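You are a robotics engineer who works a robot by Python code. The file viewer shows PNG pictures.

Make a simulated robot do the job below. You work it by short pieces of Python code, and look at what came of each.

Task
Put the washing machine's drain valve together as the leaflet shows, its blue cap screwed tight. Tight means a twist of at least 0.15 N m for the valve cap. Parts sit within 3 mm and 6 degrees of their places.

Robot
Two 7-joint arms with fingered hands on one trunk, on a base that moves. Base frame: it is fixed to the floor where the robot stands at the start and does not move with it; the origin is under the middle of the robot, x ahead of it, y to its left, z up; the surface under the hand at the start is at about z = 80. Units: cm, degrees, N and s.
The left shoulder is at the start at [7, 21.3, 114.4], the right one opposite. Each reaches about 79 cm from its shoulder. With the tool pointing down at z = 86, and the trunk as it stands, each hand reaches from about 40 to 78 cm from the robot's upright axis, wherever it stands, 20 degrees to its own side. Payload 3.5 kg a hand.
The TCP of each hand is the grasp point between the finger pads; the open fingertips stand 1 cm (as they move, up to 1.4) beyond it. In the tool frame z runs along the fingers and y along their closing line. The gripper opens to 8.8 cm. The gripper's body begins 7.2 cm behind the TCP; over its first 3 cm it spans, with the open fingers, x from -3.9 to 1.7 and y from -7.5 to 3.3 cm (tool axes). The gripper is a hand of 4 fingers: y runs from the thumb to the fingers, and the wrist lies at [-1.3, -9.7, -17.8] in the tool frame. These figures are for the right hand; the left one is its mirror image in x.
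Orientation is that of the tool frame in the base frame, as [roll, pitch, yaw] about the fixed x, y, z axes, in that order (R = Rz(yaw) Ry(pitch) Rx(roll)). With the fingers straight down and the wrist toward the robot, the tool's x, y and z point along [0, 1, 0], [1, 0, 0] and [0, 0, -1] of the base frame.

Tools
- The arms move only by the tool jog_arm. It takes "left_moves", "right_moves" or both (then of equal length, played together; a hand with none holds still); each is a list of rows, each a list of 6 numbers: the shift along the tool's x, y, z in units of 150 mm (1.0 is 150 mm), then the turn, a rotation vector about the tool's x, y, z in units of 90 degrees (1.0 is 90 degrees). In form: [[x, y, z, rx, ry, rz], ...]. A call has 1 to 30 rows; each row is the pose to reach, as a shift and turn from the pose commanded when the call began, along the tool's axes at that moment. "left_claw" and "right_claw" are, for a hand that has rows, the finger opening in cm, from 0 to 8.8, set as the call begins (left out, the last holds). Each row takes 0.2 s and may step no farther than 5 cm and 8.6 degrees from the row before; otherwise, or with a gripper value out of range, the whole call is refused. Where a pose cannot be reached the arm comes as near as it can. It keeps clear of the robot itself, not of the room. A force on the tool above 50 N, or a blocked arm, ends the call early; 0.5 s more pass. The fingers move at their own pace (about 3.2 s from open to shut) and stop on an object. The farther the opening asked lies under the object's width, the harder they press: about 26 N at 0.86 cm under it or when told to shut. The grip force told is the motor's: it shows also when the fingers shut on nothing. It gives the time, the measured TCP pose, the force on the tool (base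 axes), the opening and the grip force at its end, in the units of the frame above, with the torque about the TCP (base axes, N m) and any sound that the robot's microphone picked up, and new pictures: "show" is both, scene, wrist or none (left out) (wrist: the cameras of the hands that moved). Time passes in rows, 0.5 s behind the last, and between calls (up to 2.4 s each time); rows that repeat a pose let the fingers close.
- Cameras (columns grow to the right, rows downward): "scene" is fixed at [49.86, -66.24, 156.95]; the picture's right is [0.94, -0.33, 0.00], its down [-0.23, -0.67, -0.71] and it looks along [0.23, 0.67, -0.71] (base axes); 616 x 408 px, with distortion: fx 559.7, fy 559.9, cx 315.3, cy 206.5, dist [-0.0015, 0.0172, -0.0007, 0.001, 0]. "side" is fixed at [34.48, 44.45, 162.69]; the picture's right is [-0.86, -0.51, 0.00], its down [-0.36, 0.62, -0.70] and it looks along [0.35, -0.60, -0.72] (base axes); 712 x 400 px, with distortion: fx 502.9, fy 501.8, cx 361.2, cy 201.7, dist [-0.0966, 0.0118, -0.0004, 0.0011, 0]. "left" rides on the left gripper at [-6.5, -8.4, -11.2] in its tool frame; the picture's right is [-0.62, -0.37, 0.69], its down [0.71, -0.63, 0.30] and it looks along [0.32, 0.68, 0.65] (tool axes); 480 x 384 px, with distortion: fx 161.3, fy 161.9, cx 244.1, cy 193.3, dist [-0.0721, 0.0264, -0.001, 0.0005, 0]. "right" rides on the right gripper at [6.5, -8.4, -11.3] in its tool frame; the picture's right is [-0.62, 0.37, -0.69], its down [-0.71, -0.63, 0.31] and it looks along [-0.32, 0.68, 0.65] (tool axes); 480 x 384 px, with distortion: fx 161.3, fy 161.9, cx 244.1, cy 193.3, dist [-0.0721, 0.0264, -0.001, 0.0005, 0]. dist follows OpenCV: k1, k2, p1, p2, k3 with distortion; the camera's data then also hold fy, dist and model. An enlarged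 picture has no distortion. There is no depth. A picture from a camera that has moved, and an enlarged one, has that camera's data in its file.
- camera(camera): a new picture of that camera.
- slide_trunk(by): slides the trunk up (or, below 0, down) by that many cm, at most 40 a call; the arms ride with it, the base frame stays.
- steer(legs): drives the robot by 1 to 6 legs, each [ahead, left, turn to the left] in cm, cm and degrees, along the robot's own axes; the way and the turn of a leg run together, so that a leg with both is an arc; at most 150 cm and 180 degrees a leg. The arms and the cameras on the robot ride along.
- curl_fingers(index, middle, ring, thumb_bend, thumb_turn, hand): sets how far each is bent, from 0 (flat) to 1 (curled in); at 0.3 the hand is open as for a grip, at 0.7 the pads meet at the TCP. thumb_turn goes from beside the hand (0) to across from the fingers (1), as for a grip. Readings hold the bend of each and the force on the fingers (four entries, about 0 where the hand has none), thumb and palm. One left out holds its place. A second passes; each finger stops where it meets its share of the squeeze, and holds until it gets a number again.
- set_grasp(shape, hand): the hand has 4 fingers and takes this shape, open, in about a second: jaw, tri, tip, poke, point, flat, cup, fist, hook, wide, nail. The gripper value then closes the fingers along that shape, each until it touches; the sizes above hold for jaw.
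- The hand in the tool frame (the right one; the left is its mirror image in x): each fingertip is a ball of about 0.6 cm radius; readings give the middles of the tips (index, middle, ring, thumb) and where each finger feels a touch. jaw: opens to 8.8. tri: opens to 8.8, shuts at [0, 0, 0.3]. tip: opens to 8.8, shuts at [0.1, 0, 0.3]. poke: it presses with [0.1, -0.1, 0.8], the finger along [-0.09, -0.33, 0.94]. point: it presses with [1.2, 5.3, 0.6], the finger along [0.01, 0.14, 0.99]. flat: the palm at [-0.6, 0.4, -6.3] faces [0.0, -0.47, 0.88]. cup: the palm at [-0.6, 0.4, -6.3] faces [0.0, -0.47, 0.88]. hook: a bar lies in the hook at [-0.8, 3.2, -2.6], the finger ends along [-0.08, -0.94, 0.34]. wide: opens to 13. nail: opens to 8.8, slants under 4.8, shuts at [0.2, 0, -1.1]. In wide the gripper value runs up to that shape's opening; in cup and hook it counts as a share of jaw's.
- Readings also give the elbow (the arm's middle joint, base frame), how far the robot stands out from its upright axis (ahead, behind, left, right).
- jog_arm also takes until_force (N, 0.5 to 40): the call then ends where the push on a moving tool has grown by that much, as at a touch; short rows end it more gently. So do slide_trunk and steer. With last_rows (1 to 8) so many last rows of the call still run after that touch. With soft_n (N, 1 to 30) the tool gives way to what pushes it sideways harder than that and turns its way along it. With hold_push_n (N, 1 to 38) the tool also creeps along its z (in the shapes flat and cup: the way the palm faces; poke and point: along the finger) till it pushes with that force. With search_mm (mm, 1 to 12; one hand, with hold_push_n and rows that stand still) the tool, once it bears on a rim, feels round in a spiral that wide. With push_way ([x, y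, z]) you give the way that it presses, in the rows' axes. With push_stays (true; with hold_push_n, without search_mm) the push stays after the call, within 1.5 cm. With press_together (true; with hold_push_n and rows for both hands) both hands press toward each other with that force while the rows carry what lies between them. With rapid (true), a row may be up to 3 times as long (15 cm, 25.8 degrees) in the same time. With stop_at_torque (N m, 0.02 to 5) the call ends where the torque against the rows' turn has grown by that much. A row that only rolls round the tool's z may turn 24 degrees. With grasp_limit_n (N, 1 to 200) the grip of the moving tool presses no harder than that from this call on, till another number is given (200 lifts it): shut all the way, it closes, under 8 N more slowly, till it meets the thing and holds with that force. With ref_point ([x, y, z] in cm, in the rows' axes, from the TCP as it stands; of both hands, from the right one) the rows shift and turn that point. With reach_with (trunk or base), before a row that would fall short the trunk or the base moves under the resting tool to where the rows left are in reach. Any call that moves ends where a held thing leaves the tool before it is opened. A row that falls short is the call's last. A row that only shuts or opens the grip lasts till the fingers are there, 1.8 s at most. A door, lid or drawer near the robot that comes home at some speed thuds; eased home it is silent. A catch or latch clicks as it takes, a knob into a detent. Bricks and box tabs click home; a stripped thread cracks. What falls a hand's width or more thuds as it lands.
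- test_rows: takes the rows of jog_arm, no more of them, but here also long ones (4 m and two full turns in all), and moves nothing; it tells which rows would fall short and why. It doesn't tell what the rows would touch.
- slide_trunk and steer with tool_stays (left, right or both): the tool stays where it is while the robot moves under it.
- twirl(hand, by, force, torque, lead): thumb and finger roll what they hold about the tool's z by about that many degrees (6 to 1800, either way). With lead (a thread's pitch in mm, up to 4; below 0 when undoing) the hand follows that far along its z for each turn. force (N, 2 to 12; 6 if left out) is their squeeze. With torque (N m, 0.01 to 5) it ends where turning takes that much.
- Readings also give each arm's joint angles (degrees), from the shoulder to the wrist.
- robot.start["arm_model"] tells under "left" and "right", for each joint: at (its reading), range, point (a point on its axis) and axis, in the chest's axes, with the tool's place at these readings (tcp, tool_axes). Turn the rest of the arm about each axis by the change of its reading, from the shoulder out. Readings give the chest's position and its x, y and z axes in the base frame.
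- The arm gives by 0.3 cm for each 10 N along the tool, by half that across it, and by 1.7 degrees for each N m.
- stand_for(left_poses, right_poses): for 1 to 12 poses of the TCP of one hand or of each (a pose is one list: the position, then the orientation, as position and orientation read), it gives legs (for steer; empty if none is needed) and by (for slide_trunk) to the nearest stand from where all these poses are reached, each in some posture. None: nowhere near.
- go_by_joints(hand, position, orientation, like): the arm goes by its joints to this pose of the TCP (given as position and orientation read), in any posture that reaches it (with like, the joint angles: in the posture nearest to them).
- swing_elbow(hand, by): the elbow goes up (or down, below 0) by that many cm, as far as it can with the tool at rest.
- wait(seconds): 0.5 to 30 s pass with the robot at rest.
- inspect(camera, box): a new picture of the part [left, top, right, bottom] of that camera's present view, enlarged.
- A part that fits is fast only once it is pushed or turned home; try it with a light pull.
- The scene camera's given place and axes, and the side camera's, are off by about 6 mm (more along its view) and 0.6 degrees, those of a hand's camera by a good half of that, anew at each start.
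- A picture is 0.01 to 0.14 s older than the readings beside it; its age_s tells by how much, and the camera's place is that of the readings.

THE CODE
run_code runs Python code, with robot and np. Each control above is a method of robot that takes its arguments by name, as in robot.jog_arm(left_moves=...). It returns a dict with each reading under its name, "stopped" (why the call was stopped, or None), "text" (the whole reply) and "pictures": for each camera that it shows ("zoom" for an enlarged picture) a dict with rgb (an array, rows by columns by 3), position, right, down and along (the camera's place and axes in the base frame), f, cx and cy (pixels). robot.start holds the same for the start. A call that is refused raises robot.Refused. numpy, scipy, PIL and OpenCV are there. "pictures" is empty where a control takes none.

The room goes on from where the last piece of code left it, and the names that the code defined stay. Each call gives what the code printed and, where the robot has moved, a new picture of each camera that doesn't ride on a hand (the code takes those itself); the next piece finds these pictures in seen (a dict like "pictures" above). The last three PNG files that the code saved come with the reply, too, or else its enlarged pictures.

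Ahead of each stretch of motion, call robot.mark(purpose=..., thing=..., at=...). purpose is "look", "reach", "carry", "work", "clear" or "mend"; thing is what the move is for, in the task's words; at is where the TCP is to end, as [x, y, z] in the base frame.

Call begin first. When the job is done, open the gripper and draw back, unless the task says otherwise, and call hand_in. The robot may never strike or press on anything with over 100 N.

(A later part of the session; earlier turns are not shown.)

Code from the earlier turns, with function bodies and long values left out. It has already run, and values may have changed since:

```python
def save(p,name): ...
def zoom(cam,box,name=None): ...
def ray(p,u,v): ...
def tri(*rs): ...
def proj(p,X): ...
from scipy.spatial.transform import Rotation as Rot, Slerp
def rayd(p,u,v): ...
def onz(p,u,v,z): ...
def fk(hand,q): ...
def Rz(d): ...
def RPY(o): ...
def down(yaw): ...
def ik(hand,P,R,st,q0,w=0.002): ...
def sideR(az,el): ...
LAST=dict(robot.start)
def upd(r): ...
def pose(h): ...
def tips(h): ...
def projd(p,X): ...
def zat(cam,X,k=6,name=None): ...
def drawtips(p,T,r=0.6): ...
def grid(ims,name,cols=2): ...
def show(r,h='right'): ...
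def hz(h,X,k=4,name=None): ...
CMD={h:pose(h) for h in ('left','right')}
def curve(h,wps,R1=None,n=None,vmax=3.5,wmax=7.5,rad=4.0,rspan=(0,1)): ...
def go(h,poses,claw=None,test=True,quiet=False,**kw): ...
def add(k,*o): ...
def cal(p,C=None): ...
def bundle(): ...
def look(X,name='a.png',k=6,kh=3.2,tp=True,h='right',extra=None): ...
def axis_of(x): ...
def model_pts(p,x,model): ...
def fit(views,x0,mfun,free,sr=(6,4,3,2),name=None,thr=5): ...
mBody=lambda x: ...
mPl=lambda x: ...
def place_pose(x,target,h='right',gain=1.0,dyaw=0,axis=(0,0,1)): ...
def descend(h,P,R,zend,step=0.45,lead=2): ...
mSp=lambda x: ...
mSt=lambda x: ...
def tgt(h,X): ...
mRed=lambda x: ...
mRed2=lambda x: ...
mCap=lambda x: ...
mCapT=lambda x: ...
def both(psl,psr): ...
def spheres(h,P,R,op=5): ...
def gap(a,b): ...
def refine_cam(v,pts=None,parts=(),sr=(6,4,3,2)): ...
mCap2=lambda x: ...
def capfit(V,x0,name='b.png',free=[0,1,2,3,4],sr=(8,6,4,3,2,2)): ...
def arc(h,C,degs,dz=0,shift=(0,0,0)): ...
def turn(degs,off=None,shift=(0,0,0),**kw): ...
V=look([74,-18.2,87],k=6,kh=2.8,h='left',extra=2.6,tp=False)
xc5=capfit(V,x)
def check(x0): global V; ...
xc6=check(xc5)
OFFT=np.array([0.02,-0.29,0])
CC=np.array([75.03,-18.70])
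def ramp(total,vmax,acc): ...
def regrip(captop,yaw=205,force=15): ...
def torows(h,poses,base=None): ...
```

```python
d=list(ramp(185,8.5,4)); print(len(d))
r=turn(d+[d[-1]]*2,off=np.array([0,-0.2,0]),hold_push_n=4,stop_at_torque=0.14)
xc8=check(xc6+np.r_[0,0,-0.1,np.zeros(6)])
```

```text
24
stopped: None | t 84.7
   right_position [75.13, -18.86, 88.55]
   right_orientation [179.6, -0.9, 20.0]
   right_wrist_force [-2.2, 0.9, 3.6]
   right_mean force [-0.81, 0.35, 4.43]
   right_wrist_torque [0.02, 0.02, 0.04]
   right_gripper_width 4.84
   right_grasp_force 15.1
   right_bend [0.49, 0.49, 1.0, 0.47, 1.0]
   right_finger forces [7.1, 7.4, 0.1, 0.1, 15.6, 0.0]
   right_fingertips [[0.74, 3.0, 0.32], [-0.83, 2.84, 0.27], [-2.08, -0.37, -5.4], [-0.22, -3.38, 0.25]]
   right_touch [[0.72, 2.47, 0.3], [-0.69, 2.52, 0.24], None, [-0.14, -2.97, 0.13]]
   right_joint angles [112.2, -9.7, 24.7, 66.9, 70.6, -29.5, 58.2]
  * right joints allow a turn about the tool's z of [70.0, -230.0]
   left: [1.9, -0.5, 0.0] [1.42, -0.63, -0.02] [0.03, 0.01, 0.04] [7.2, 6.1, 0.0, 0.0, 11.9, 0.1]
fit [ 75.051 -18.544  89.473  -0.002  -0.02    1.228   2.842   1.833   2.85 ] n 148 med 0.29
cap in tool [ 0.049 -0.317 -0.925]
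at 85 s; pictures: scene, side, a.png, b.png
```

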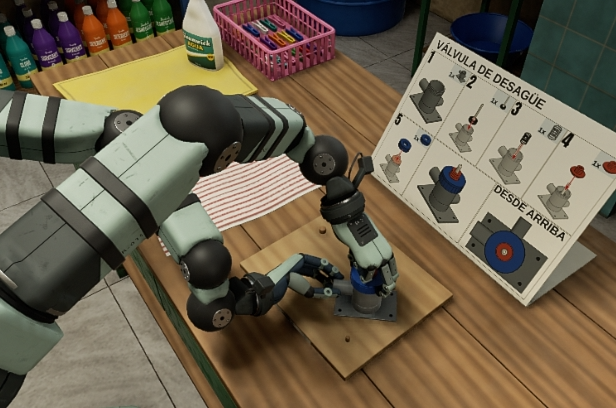

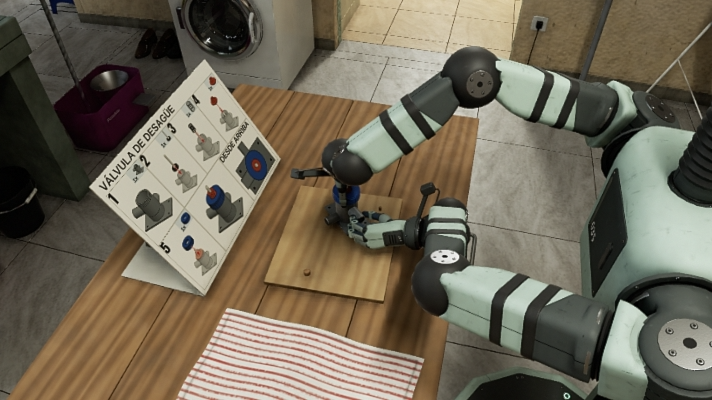

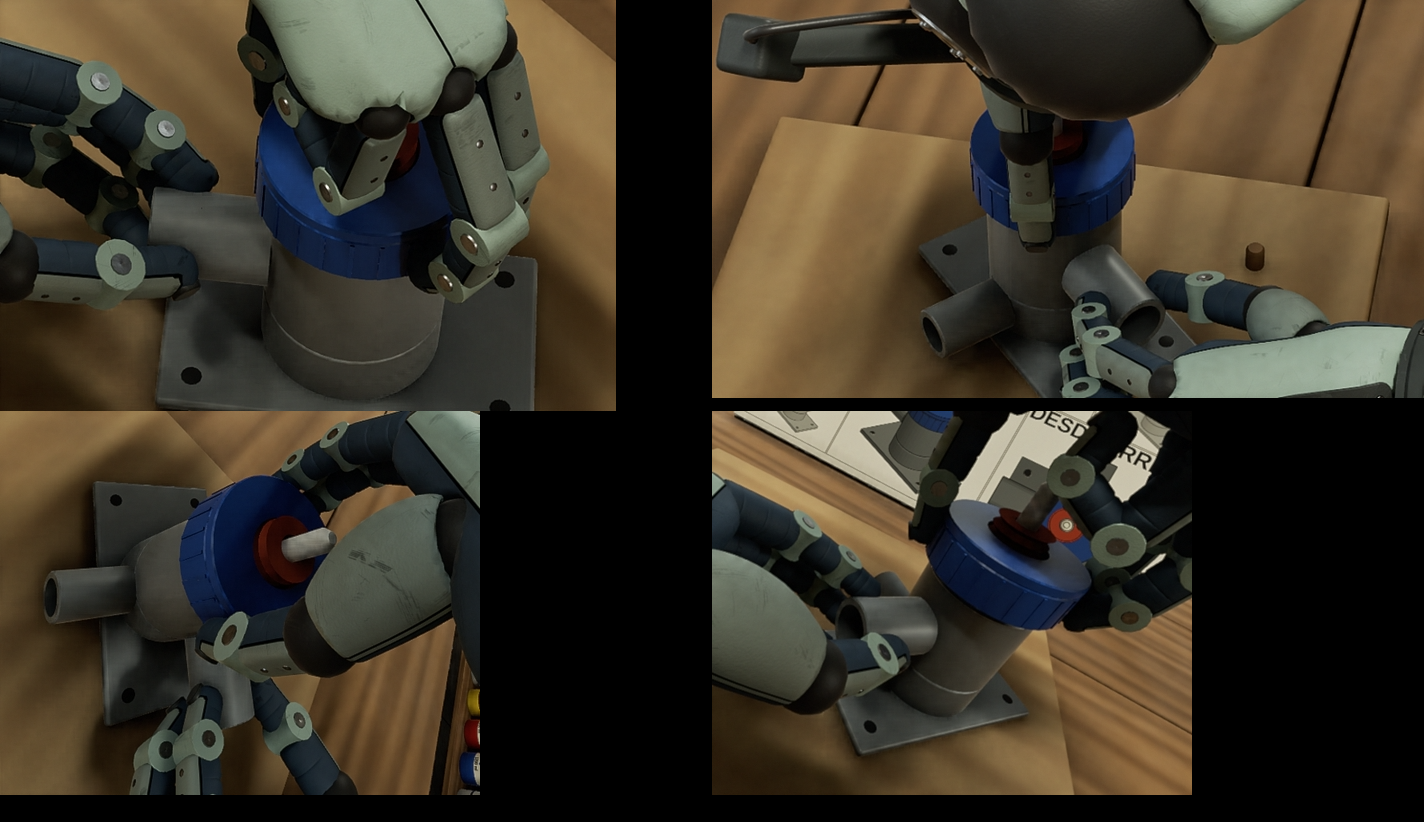

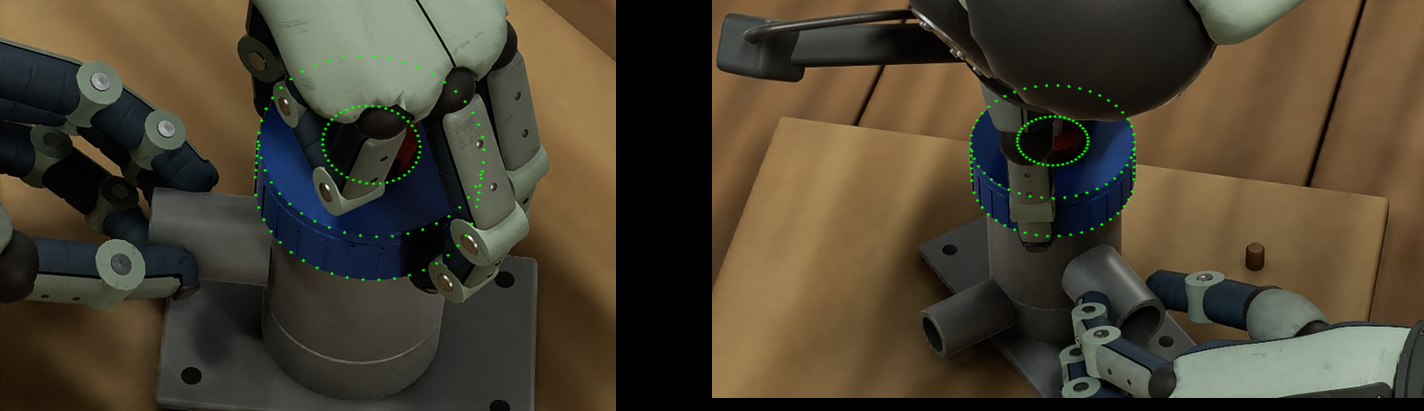

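```python
OFFT=np.array([0.0,-0.25,0]); CC=np.array([75.03,-18.63])
def regrip(captop,yaw=205,force=15):
    P0,R0=CMD['right']; y0=LAST['right_orientation'][2]%360; tot=yaw-y0
    C0=P0+R0@OFFT; C1=np.r_[CC,captop-0.6]; lev=Rot.from_matrix(R0.T@down(y0)).as_rotvec()*0.8
    ps=[(P0,R0)]
    for a in ramp(tot,21,9):
        R=Rz(a)@R0@Rot.from_rotvec(lev*a/tot).as_matrix(); ps.append((C0+(C1-C0)*min(1,2*a/tot)-R@OFFT,R))
    t=robot.test_rows(right_moves=torows('right',ps))
    assert t['text'].startswith('every row'),t['text']
    r=go('right',ps,claw=7.0,test=False,quiet=True)
    print('back:',r['stopped'],LAST['clock'],LAST['right_position'],LAST['right_orientation'],LAST['right_finger forces'])
    assert not r['stopped']
    r=go('right',[CMD['right']],claw=0,test=False,quiet=True,grasp_limit_n=force)
    print('grip:',r['stopped'],LAST['clock'],LAST['right_gripper_width'],LAST['right_finger forces'],LAST['right_fingertips'],r.get('right_mean force'))
def capoff():
    T=np.array(LAST['right_fingertips']); y=((T[0,1]+T[1,1])/2+0.09+T[3,1])/2
    return np.array([0,0.6*y+0.4*OFFT[1],0])
regrip(89.47)
assert LAST['right_finger forces'][4]>10
r=turn(d+[d[-1]],off=capoff(),hold_push_n=4,stop_at_torque=0.14)
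xc9=check(xc8+np.r_[0,0,-0.1,np.zeros(6)])
```

```text
back: None 89.4 [75.04, -18.44, 88.63] [179.6, -0.4, -155.1] [0.0, 0.0, 0.0, 0.1, 0.1, 0.0]
grip: None 91.3 4.96 [7.5, 7.2, 0.0, 0.0, 14.6, 0.0] [[0.67, 2.99, 0.27], [-0.67, 2.98, 0.22], [-2.1, -0.56, -5.0], [0.03, -3.34, 0.27]] [0.06, -0.14, 0.18]
stopped: None | t 96.5
   right_position [75.12, -18.78, 88.35]
   right_orientation [179.8, 0.0, 20.0]
   right_wrist_force [-2.0, -1.4, 5.4]
   right_wrist_torque [0.0, -0.04, -0.01]
   right_gripper_width 4.73
   right_grasp_force 14.9
   right_bend [0.5, 0.5, 1.0, 0.49, 0.99]
   right_finger forces [7.9, 8.4, 0.0, 0.1, 14.8, 0.1]
   right_fingertips [[0.75, 2.9, 0.28], [-0.74, 2.82, 0.29], [-2.15, -0.41, -5.57], [0.1, -3.42, 0.17]]
   right_touch [[0.54, 2.52, 0.26], [-0.61, 2.45, 0.25], None, [0.08, -3.01, 0.14]]
   right_joint angles [112.5, -11.2, 21.8, 66.9, 68.1, -32.3, 59.0]
  * right joints allow a turn about the tool's z of [70.0, -230.0]
   left: [1.7, 0.6, 0.1] None [-0.01, -0.03, 0.01] [7.5, 6.9, 0.0, 0.0, 11.2, 0.0]
fit [ 75.018 -18.476  89.318  -0.003  -0.012   1.228   2.842   1.833   2.85 ] n 154 med 0.46
cap in tool [ 0.009 -0.317 -0.969]
at 97 s; pictures: scene, side, a.png, b.png
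```

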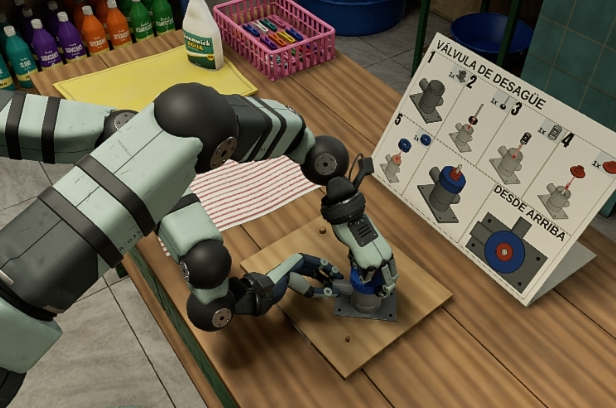

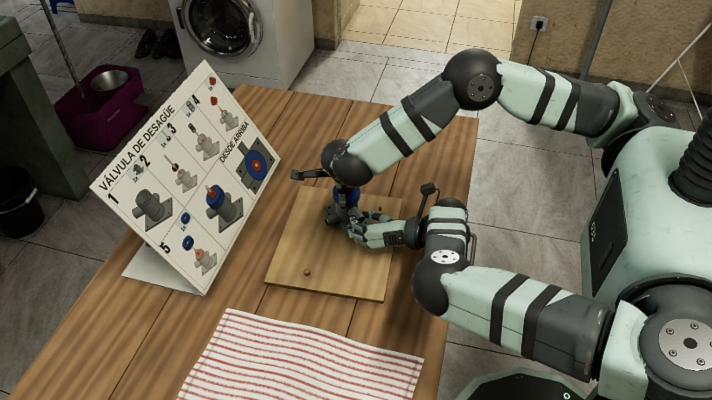

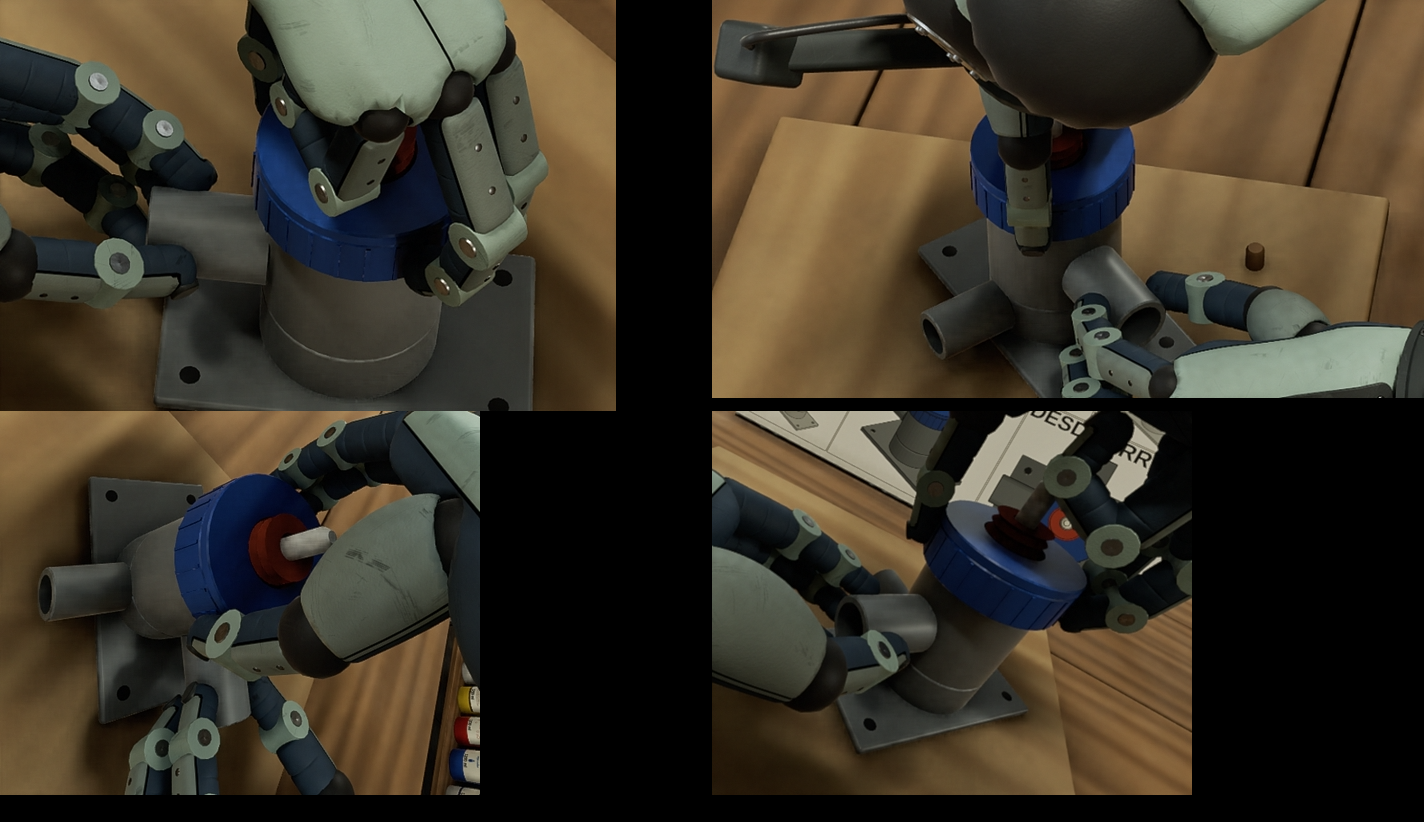

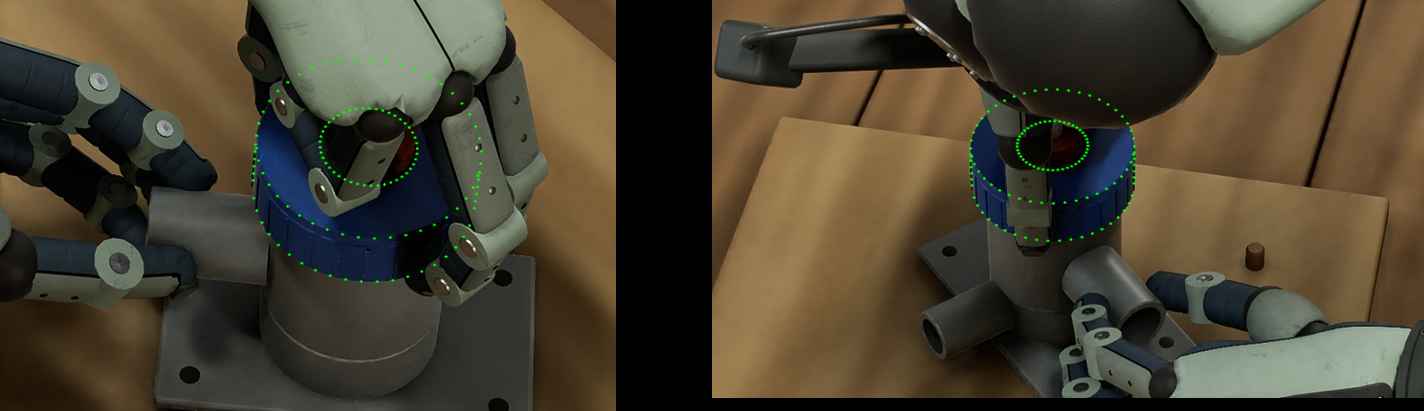

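```python
def stroke(captop):
    regrip(captop)
    assert LAST['right_finger forces'][4]>10
    P,R=CMD['right']; t=robot.test_rows(right_moves=torows('right',arc('right',P+R@capoff(),d,dz=-0.35)))
    assert t['text'].startswith('every row'),t['text']
    return turn(d+[d[-1]],off=capoff(),shift=(-0.02,-0.02,0),hold_push_n=4,stop_at_torque=0.14)
r=stroke(89.35)
xc10=check(xc9+np.r_[0,0,-0.1,np.zeros(6)])
```

```text
back: None 101.3 [74.99, -18.47, 88.68] [179.5, 0.1, -154.9] [0.0, 0.0, 0.0, 0.1, 0.0, 0.0]
grip: None 103.1 4.93 [7.5, 6.7, 0.0, 0.1, 14.1, 0.0] [[0.73, 2.8, 0.27], [-0.82, 2.87, 0.3], [-2.08, -0.54, -5.05], [-0.02, -3.38, 0.33]] [-0.38, 0.03, -0.02]
stopped: None | t 108.3
   right_position [75.25, -18.71, 88.34]
   right_orientation [-179.8, -0.1, 19.8]
   right_wrist_force [1.4, 0.2, 4.5]
   right_wrist_torque [-0.11, -0.04, 0.02]
   right_gripper_width 4.83
   right_grasp_force 14.4
   right_bend [0.5, 0.5, 1.0, 0.47, 0.99]
   right_finger forces [7.0, 7.6, 0.0, 0.1, 13.8, 0.0]
   right_fingertips [[0.73, 2.8, 0.27], [-0.7, 2.75, 0.27], [-2.18, -0.42, -5.57], [-0.02, -3.38, 0.33]]
   right_touch [[0.74, 2.48, 0.25], [-0.69, 2.57, 0.25], None, [0.05, -3.0, 0.23]]
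   right_joint angles [113.2, -11.7, 20.1, 68.1, 65.5, -33.5, 60.7]
  * right joints allow a turn about the tool's z of [70.0, -230.0]
   left: [-0.3, -2.4, 1.4] None [-0.02, -0.01, -0.03] [7.9, 6.2, 0.1, 0.1, 13.0, 0.1]
fit [ 74.931 -18.557  89.148  -0.001  -0.021   1.228   2.842   1.833   2.85 ] n 160 med 0.43
cap in tool [-0.247 -0.254 -0.808]
at 108 s; pictures: scene, side, a.png, b.png
```

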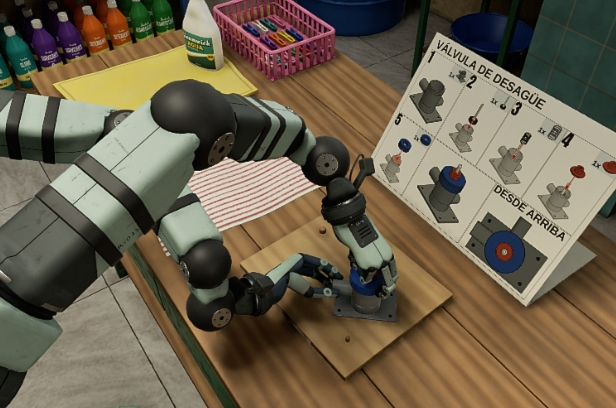

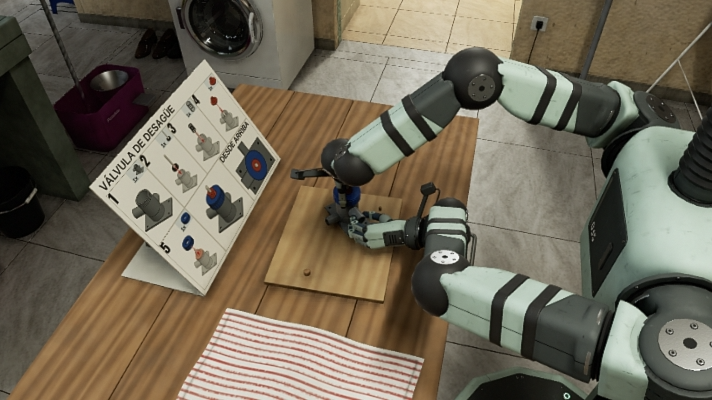

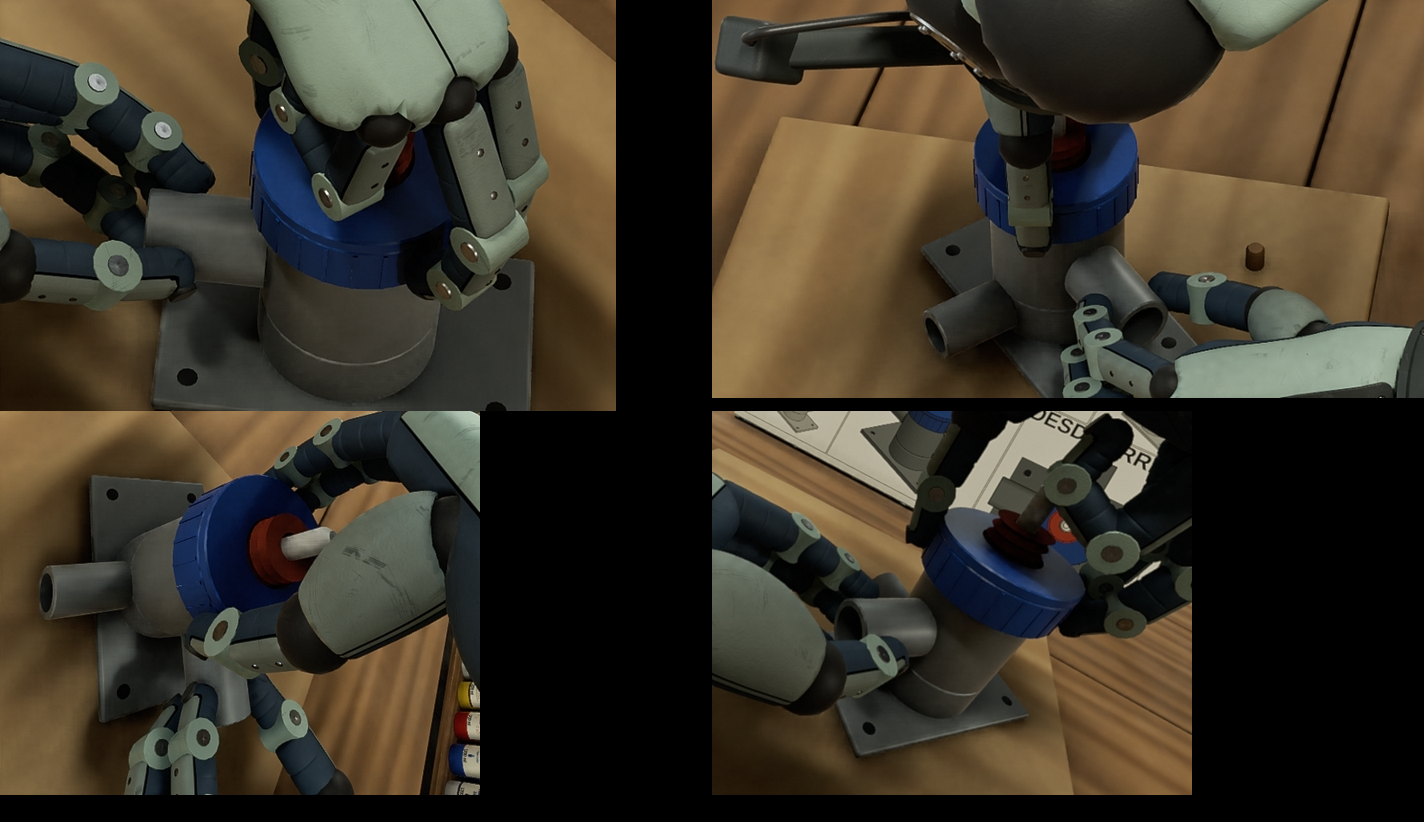

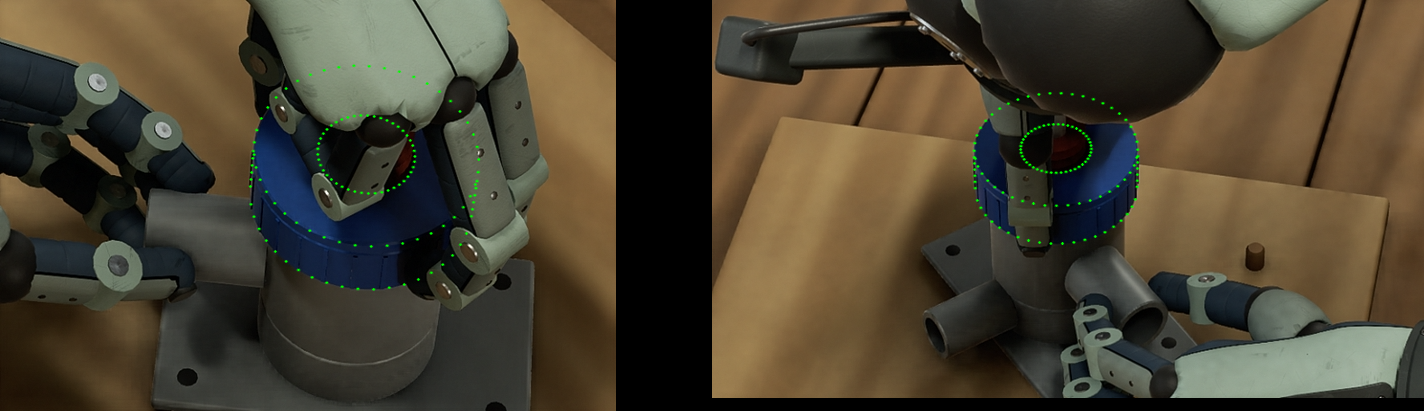

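```python
P0,R0=CMD['right']; CC=(P0+R0@OFFT)[:2]+[0.03,0.02]
r=stroke(P0[2]+0.6+0.25)
xc11=check(xc10+np.r_[0,0,-0.1,np.zeros(6)])
```

```text
back: None 112.7 [74.85, -18.39, 88.35] [179.8, 0.0, -154.7] [0.1, 0.0, 0.0, 0.0, 0.0, 0.0]
grip: None 114.6 4.86 [7.7, 7.2, 0.0, 0.1, 14.6, 0.1] [[0.82, 2.71, 0.29], [-0.72, 2.83, 0.22], [-2.11, -0.51, -5.09], [0.14, -3.53, 0.34]] [0.02, -0.13, 0.29]
stopped: None | t 119.7
   right_position [75.15, -18.96, 88.26]
   right_orientation [180.0, -0.1, 20.1]
   right_wrist_force [0.8, 1.3, 3.0]
   right_wrist_torque [0.0, 0.01, 0.01]
   right_gripper_width 4.8
   right_grasp_force 15.0
   right_bend [0.51, 0.51, 1.0, 0.47, 1.0]
   right_finger forces [7.9, 7.4, 0.0, 0.0, 15.0, 0.0]
   right_fingertips [[0.82, 2.71, 0.29], [-0.67, 2.73, 0.31], [-2.11, -0.37, -5.52], [-0.02, -3.47, 0.24]]
   right_touch [[0.7, 2.28, 0.3], [-0.65, 2.39, 0.29], None, [-0.11, -3.13, 0.25]]
   right_joint angles [113.6, -12.2, 18.6, 69.1, 63.6, -34.0, 61.9]
  * right joints allow a turn about the tool's z of [70.0, -230.0]
   left: [0.6, 0.0, 0.3] None [0.03, 0.0, -0.02] [6.8, 6.0, 0.0, 0.1, 12.3, 0.0]
fit [ 74.924 -18.587  88.998  -0.007  -0.01    1.228   2.842   1.833   2.85 ] n 149 med 0.28
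cap in tool [-0.083 -0.428 -0.738]
at 120 s; pictures: scene, side, a.png, b.png
```

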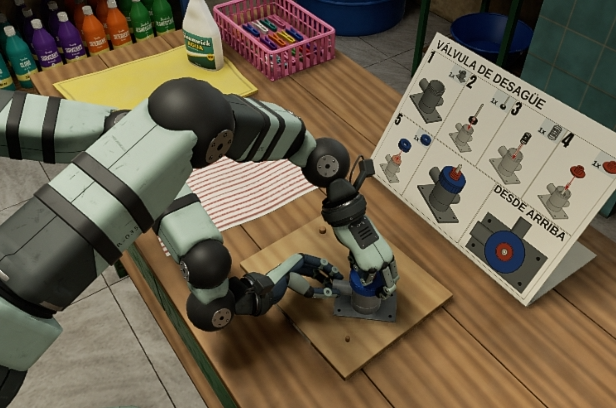

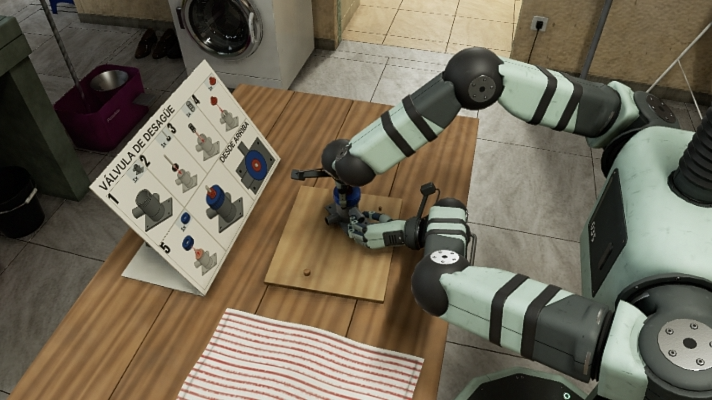

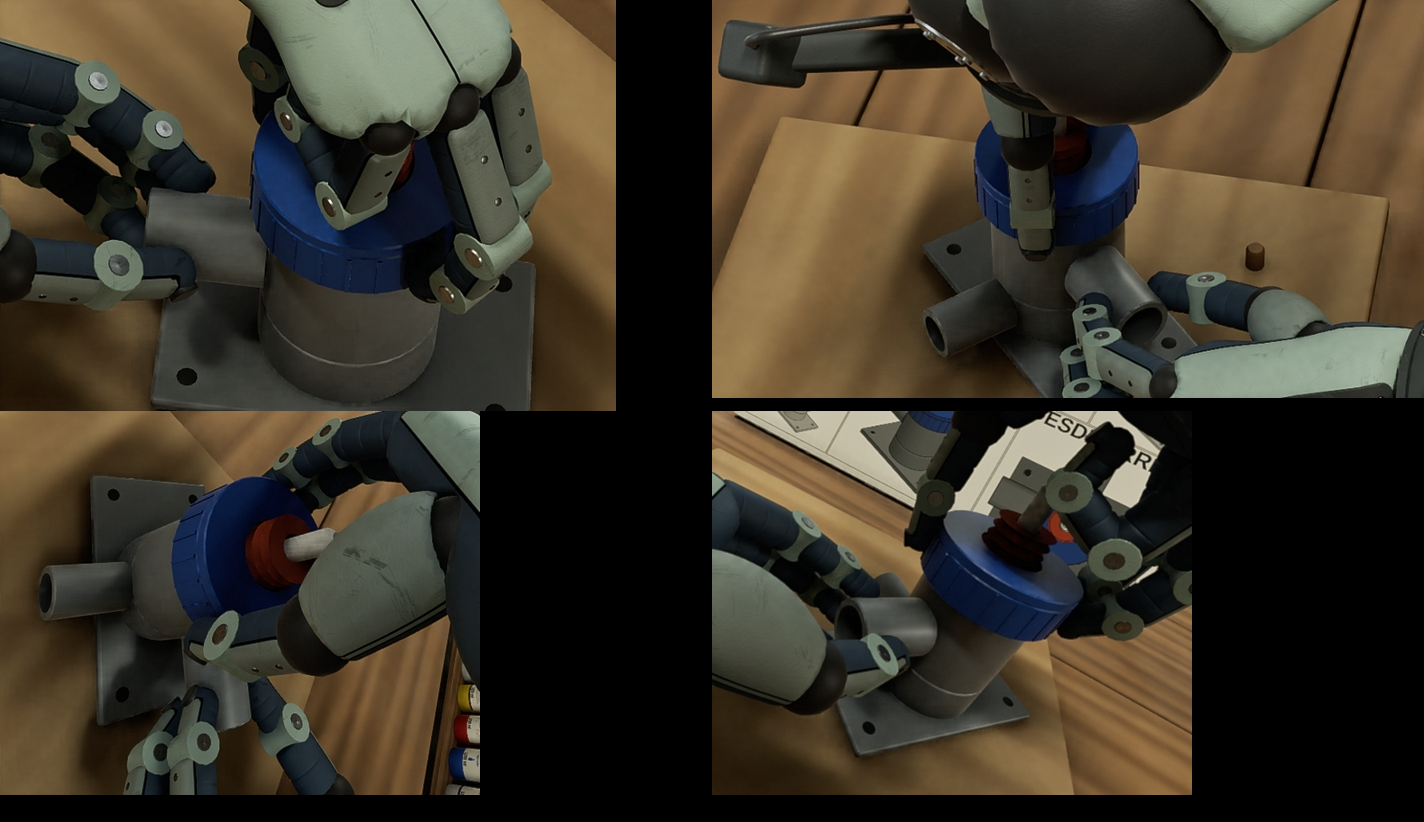

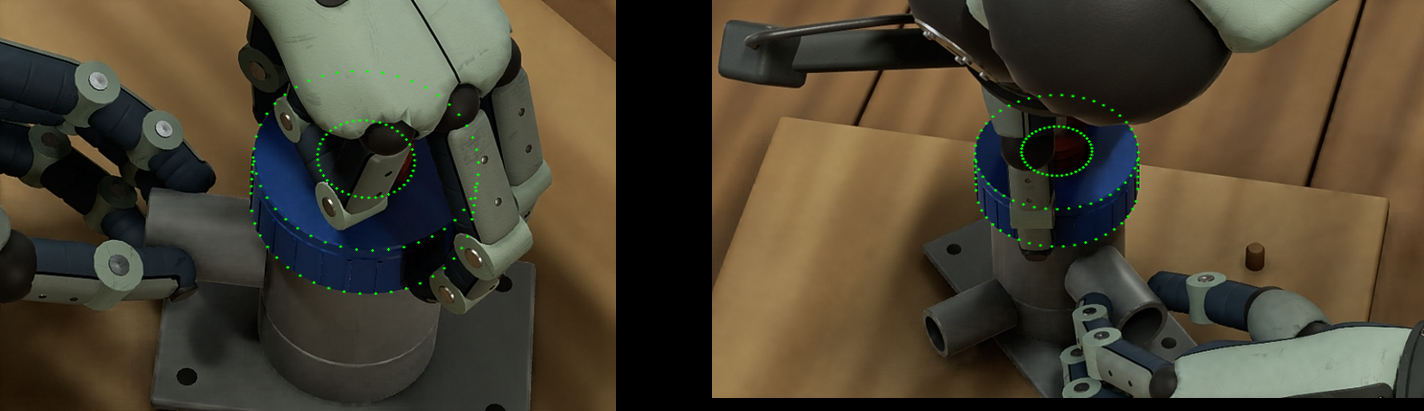

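```python
P0,R0=CMD['right']; CC=(P0+R0@OFFT)[:2]+[0.02,0.03]
r=stroke(P0[2]+0.6+0.3)
xc12=check(xc11+np.r_[0,0,-0.1,np.zeros(6)])
```

```text
back: None 123.6 [74.96, -18.56, 88.28] [180.0, -0.2, -154.8] [0.0, 0.0, 0.0, 0.0, 0.0, 0.0]
grip: None 125.5 4.91 [7.0, 7.1, 0.0, 0.0, 14.8, 0.1] [[0.7, 2.91, 0.29], [-0.79, 2.87, 0.26], [-2.1, -0.66, -5.11], [-0.13, -3.35, 0.28]] [0.4, -0.29, 0.14]
stopped: stopped in row 25 (right hand): the torque grew by the amount asked; the commanded pose is now the measured one | t 131.2
   right_position [75.12, -18.68, 88.06]
   right_orientation [179.8, 0.0, 20.6]
   right_wrist_force [-1.9, 0.1, 1.5]
   right_wrist_torque [-0.02, 0.01, 0.14]
   right_gripper_width 4.87
   right_grasp_force 14.8
   right_bend [0.49, 0.49, 1.0, 0.47, 1.0]
   right_finger forces [7.3, 7.0, 0.0, 0.0, 15.3, 0.0]
   right_fingertips [[0.77, 2.86, 0.45], [-0.79, 2.87, 0.26], [-2.01, -0.42, -5.43], [-0.08, -3.27, 0.27]]
   right_touch [[0.68, 2.59, 0.36], [-0.66, 2.58, 0.41], None, [-0.11, -3.02, 0.2]]
   right_joint angles [113.8, -13.3, 17.2, 69.5, 61.8, -34.9, 62.8]
  * right joints allow a turn about the tool's z of [70.0, -230.0]
  * stopped in row 25 (right hand) the torque grew by the amount asked; the commanded pose is now the measured one
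   left: [0.8, 0.8, -0.4] None [-0.01, -0.03, -0.04] [7.9, 6.6, 0.0, 0.1, 12.1, 0.0]
fit [ 74.974 -18.575  88.863  -0.     -0.023   1.228   2.842   1.833   2.85 ] n 159 med 0.45
cap in tool [-0.1   -0.146 -0.804]
at 131 s; pictures: scene, side, a.png, b.png
```

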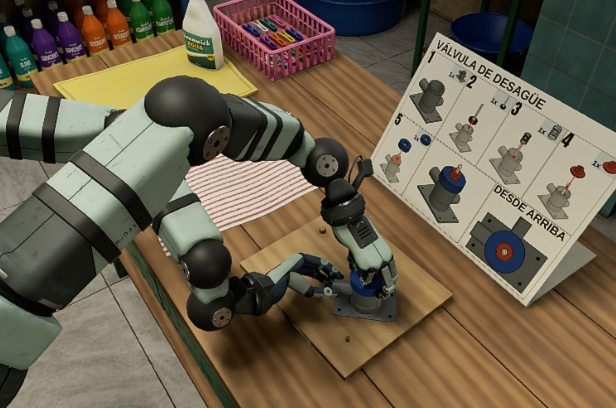

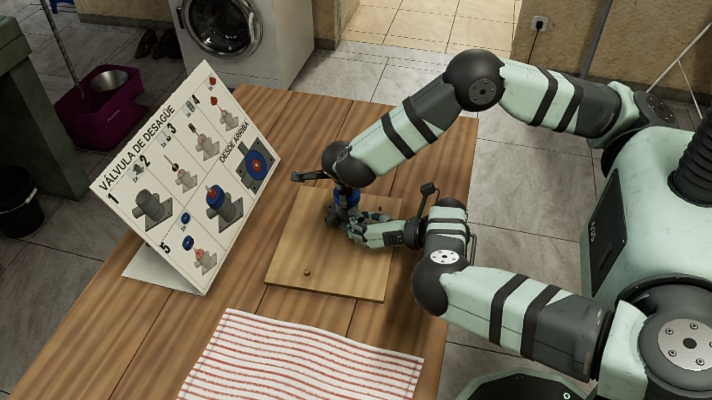

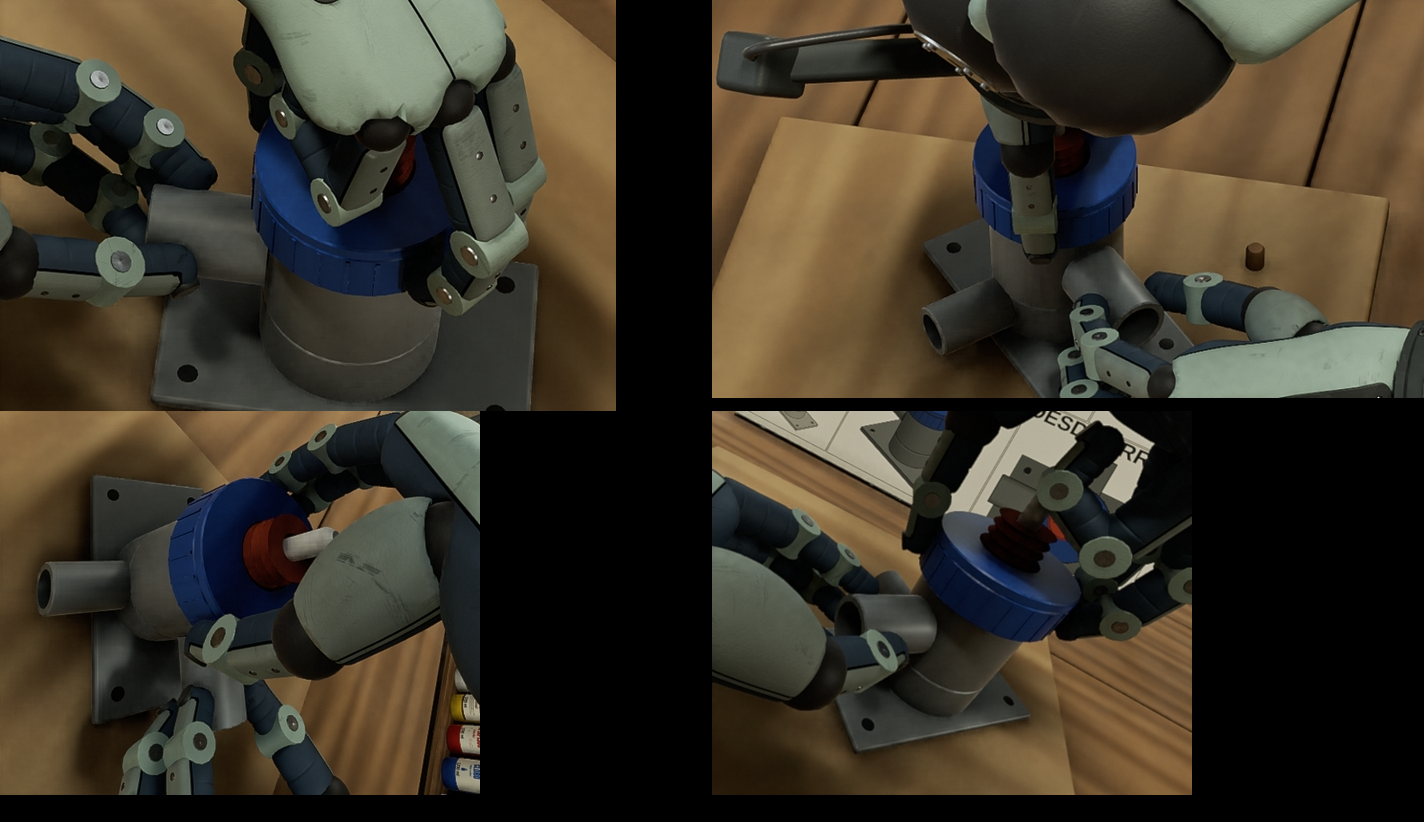

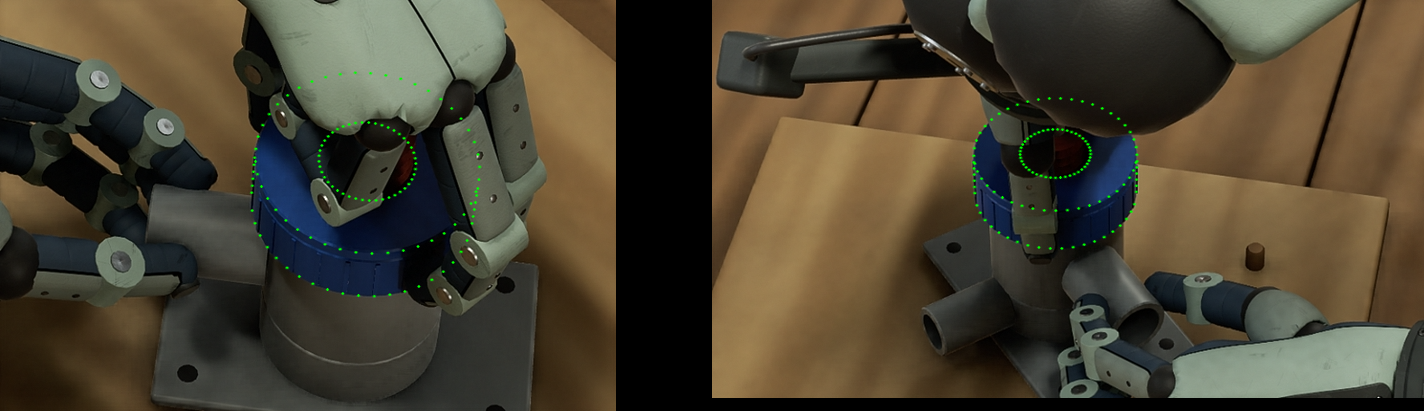

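```python
dd=list(np.arange(1.5,24.1,1.5))
P,R=CMD['right']; t=robot.test_rows(right_moves=torows('right',arc('right',P+R@capoff(),dd,dz=-0.1))); print(t['text'][:300])
assert t['text'].startswith('every row')
robot.mark(purpose='work',thing='screw the blue cap tight',at=[75.1,-18.7,88.0])
r=turn(dd+[dd[-1]],off=capoff(),hold_push_n=4,stop_at_torque=0.14)
print([l for l in r['text'].split('\n') if 'sound' in l or 'crack' in l or 'click' in l])
xc13=check(xc12)
```

```text
every row is in reach
right fingertips at the last pose, as now bent (base frame): [[75.7, -21.8, 87.5], [74.1, -21.7, 87.6], [73.0, -18.3, 93.4], [75.2, -15.6, 87.7]]
stopped: stopped in row 6 (right hand): the torque grew by the amount asked; the commanded pose is now the measured one | t 133.1
   right_position [75.16, -18.7, 88.03]
   right_orientation [179.7, -0.1, 14.7]
   right_wrist_force [-2.2, -0.7, 1.3]
   right_wrist_torque [0.0, 0.04, 0.25]
   right_gripper_width 4.64
   right_grasp_force 15.0
   right_bend [0.49, 0.49, 1.0, 0.51, 1.0]
   right_finger forces [7.1, 7.0, 0.0, 0.1, 13.3, 0.1]
   right_fingertips [[0.72, 2.84, 0.44], [-0.7, 2.94, 0.38], [-2.01, -0.42, -5.43], [-0.02, -3.2, 0.13]]
   right_touch [[0.65, 2.61, 0.42], [-0.74, 2.63, 0.23], None, [-0.11, -2.98, 0.17]]
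   right_joint angles [111.3, -14.7, 15.4, 63.9, 64.6, -40.3, 64.0]
  * right joints allow a turn about the tool's z of [60.0, -230.0]
  * stopped in row 6 (right hand) the torque grew by the amount asked; the commanded pose is now the measured one
   left: [2.5, 0.3, 0.1] None [0.0, -0.01, -0.04] [7.9, 6.9, 0.0, 0.1, 11.5, 0.1]
[]
fit [ 74.971 -18.602  88.855  -0.002  -0.004   1.228   2.842   1.833   2.85 ] n 133 med 0.38
cap in tool [-0.157 -0.138 -0.826]
at 133 s; pictures: scene, side, a.png, b.png
```

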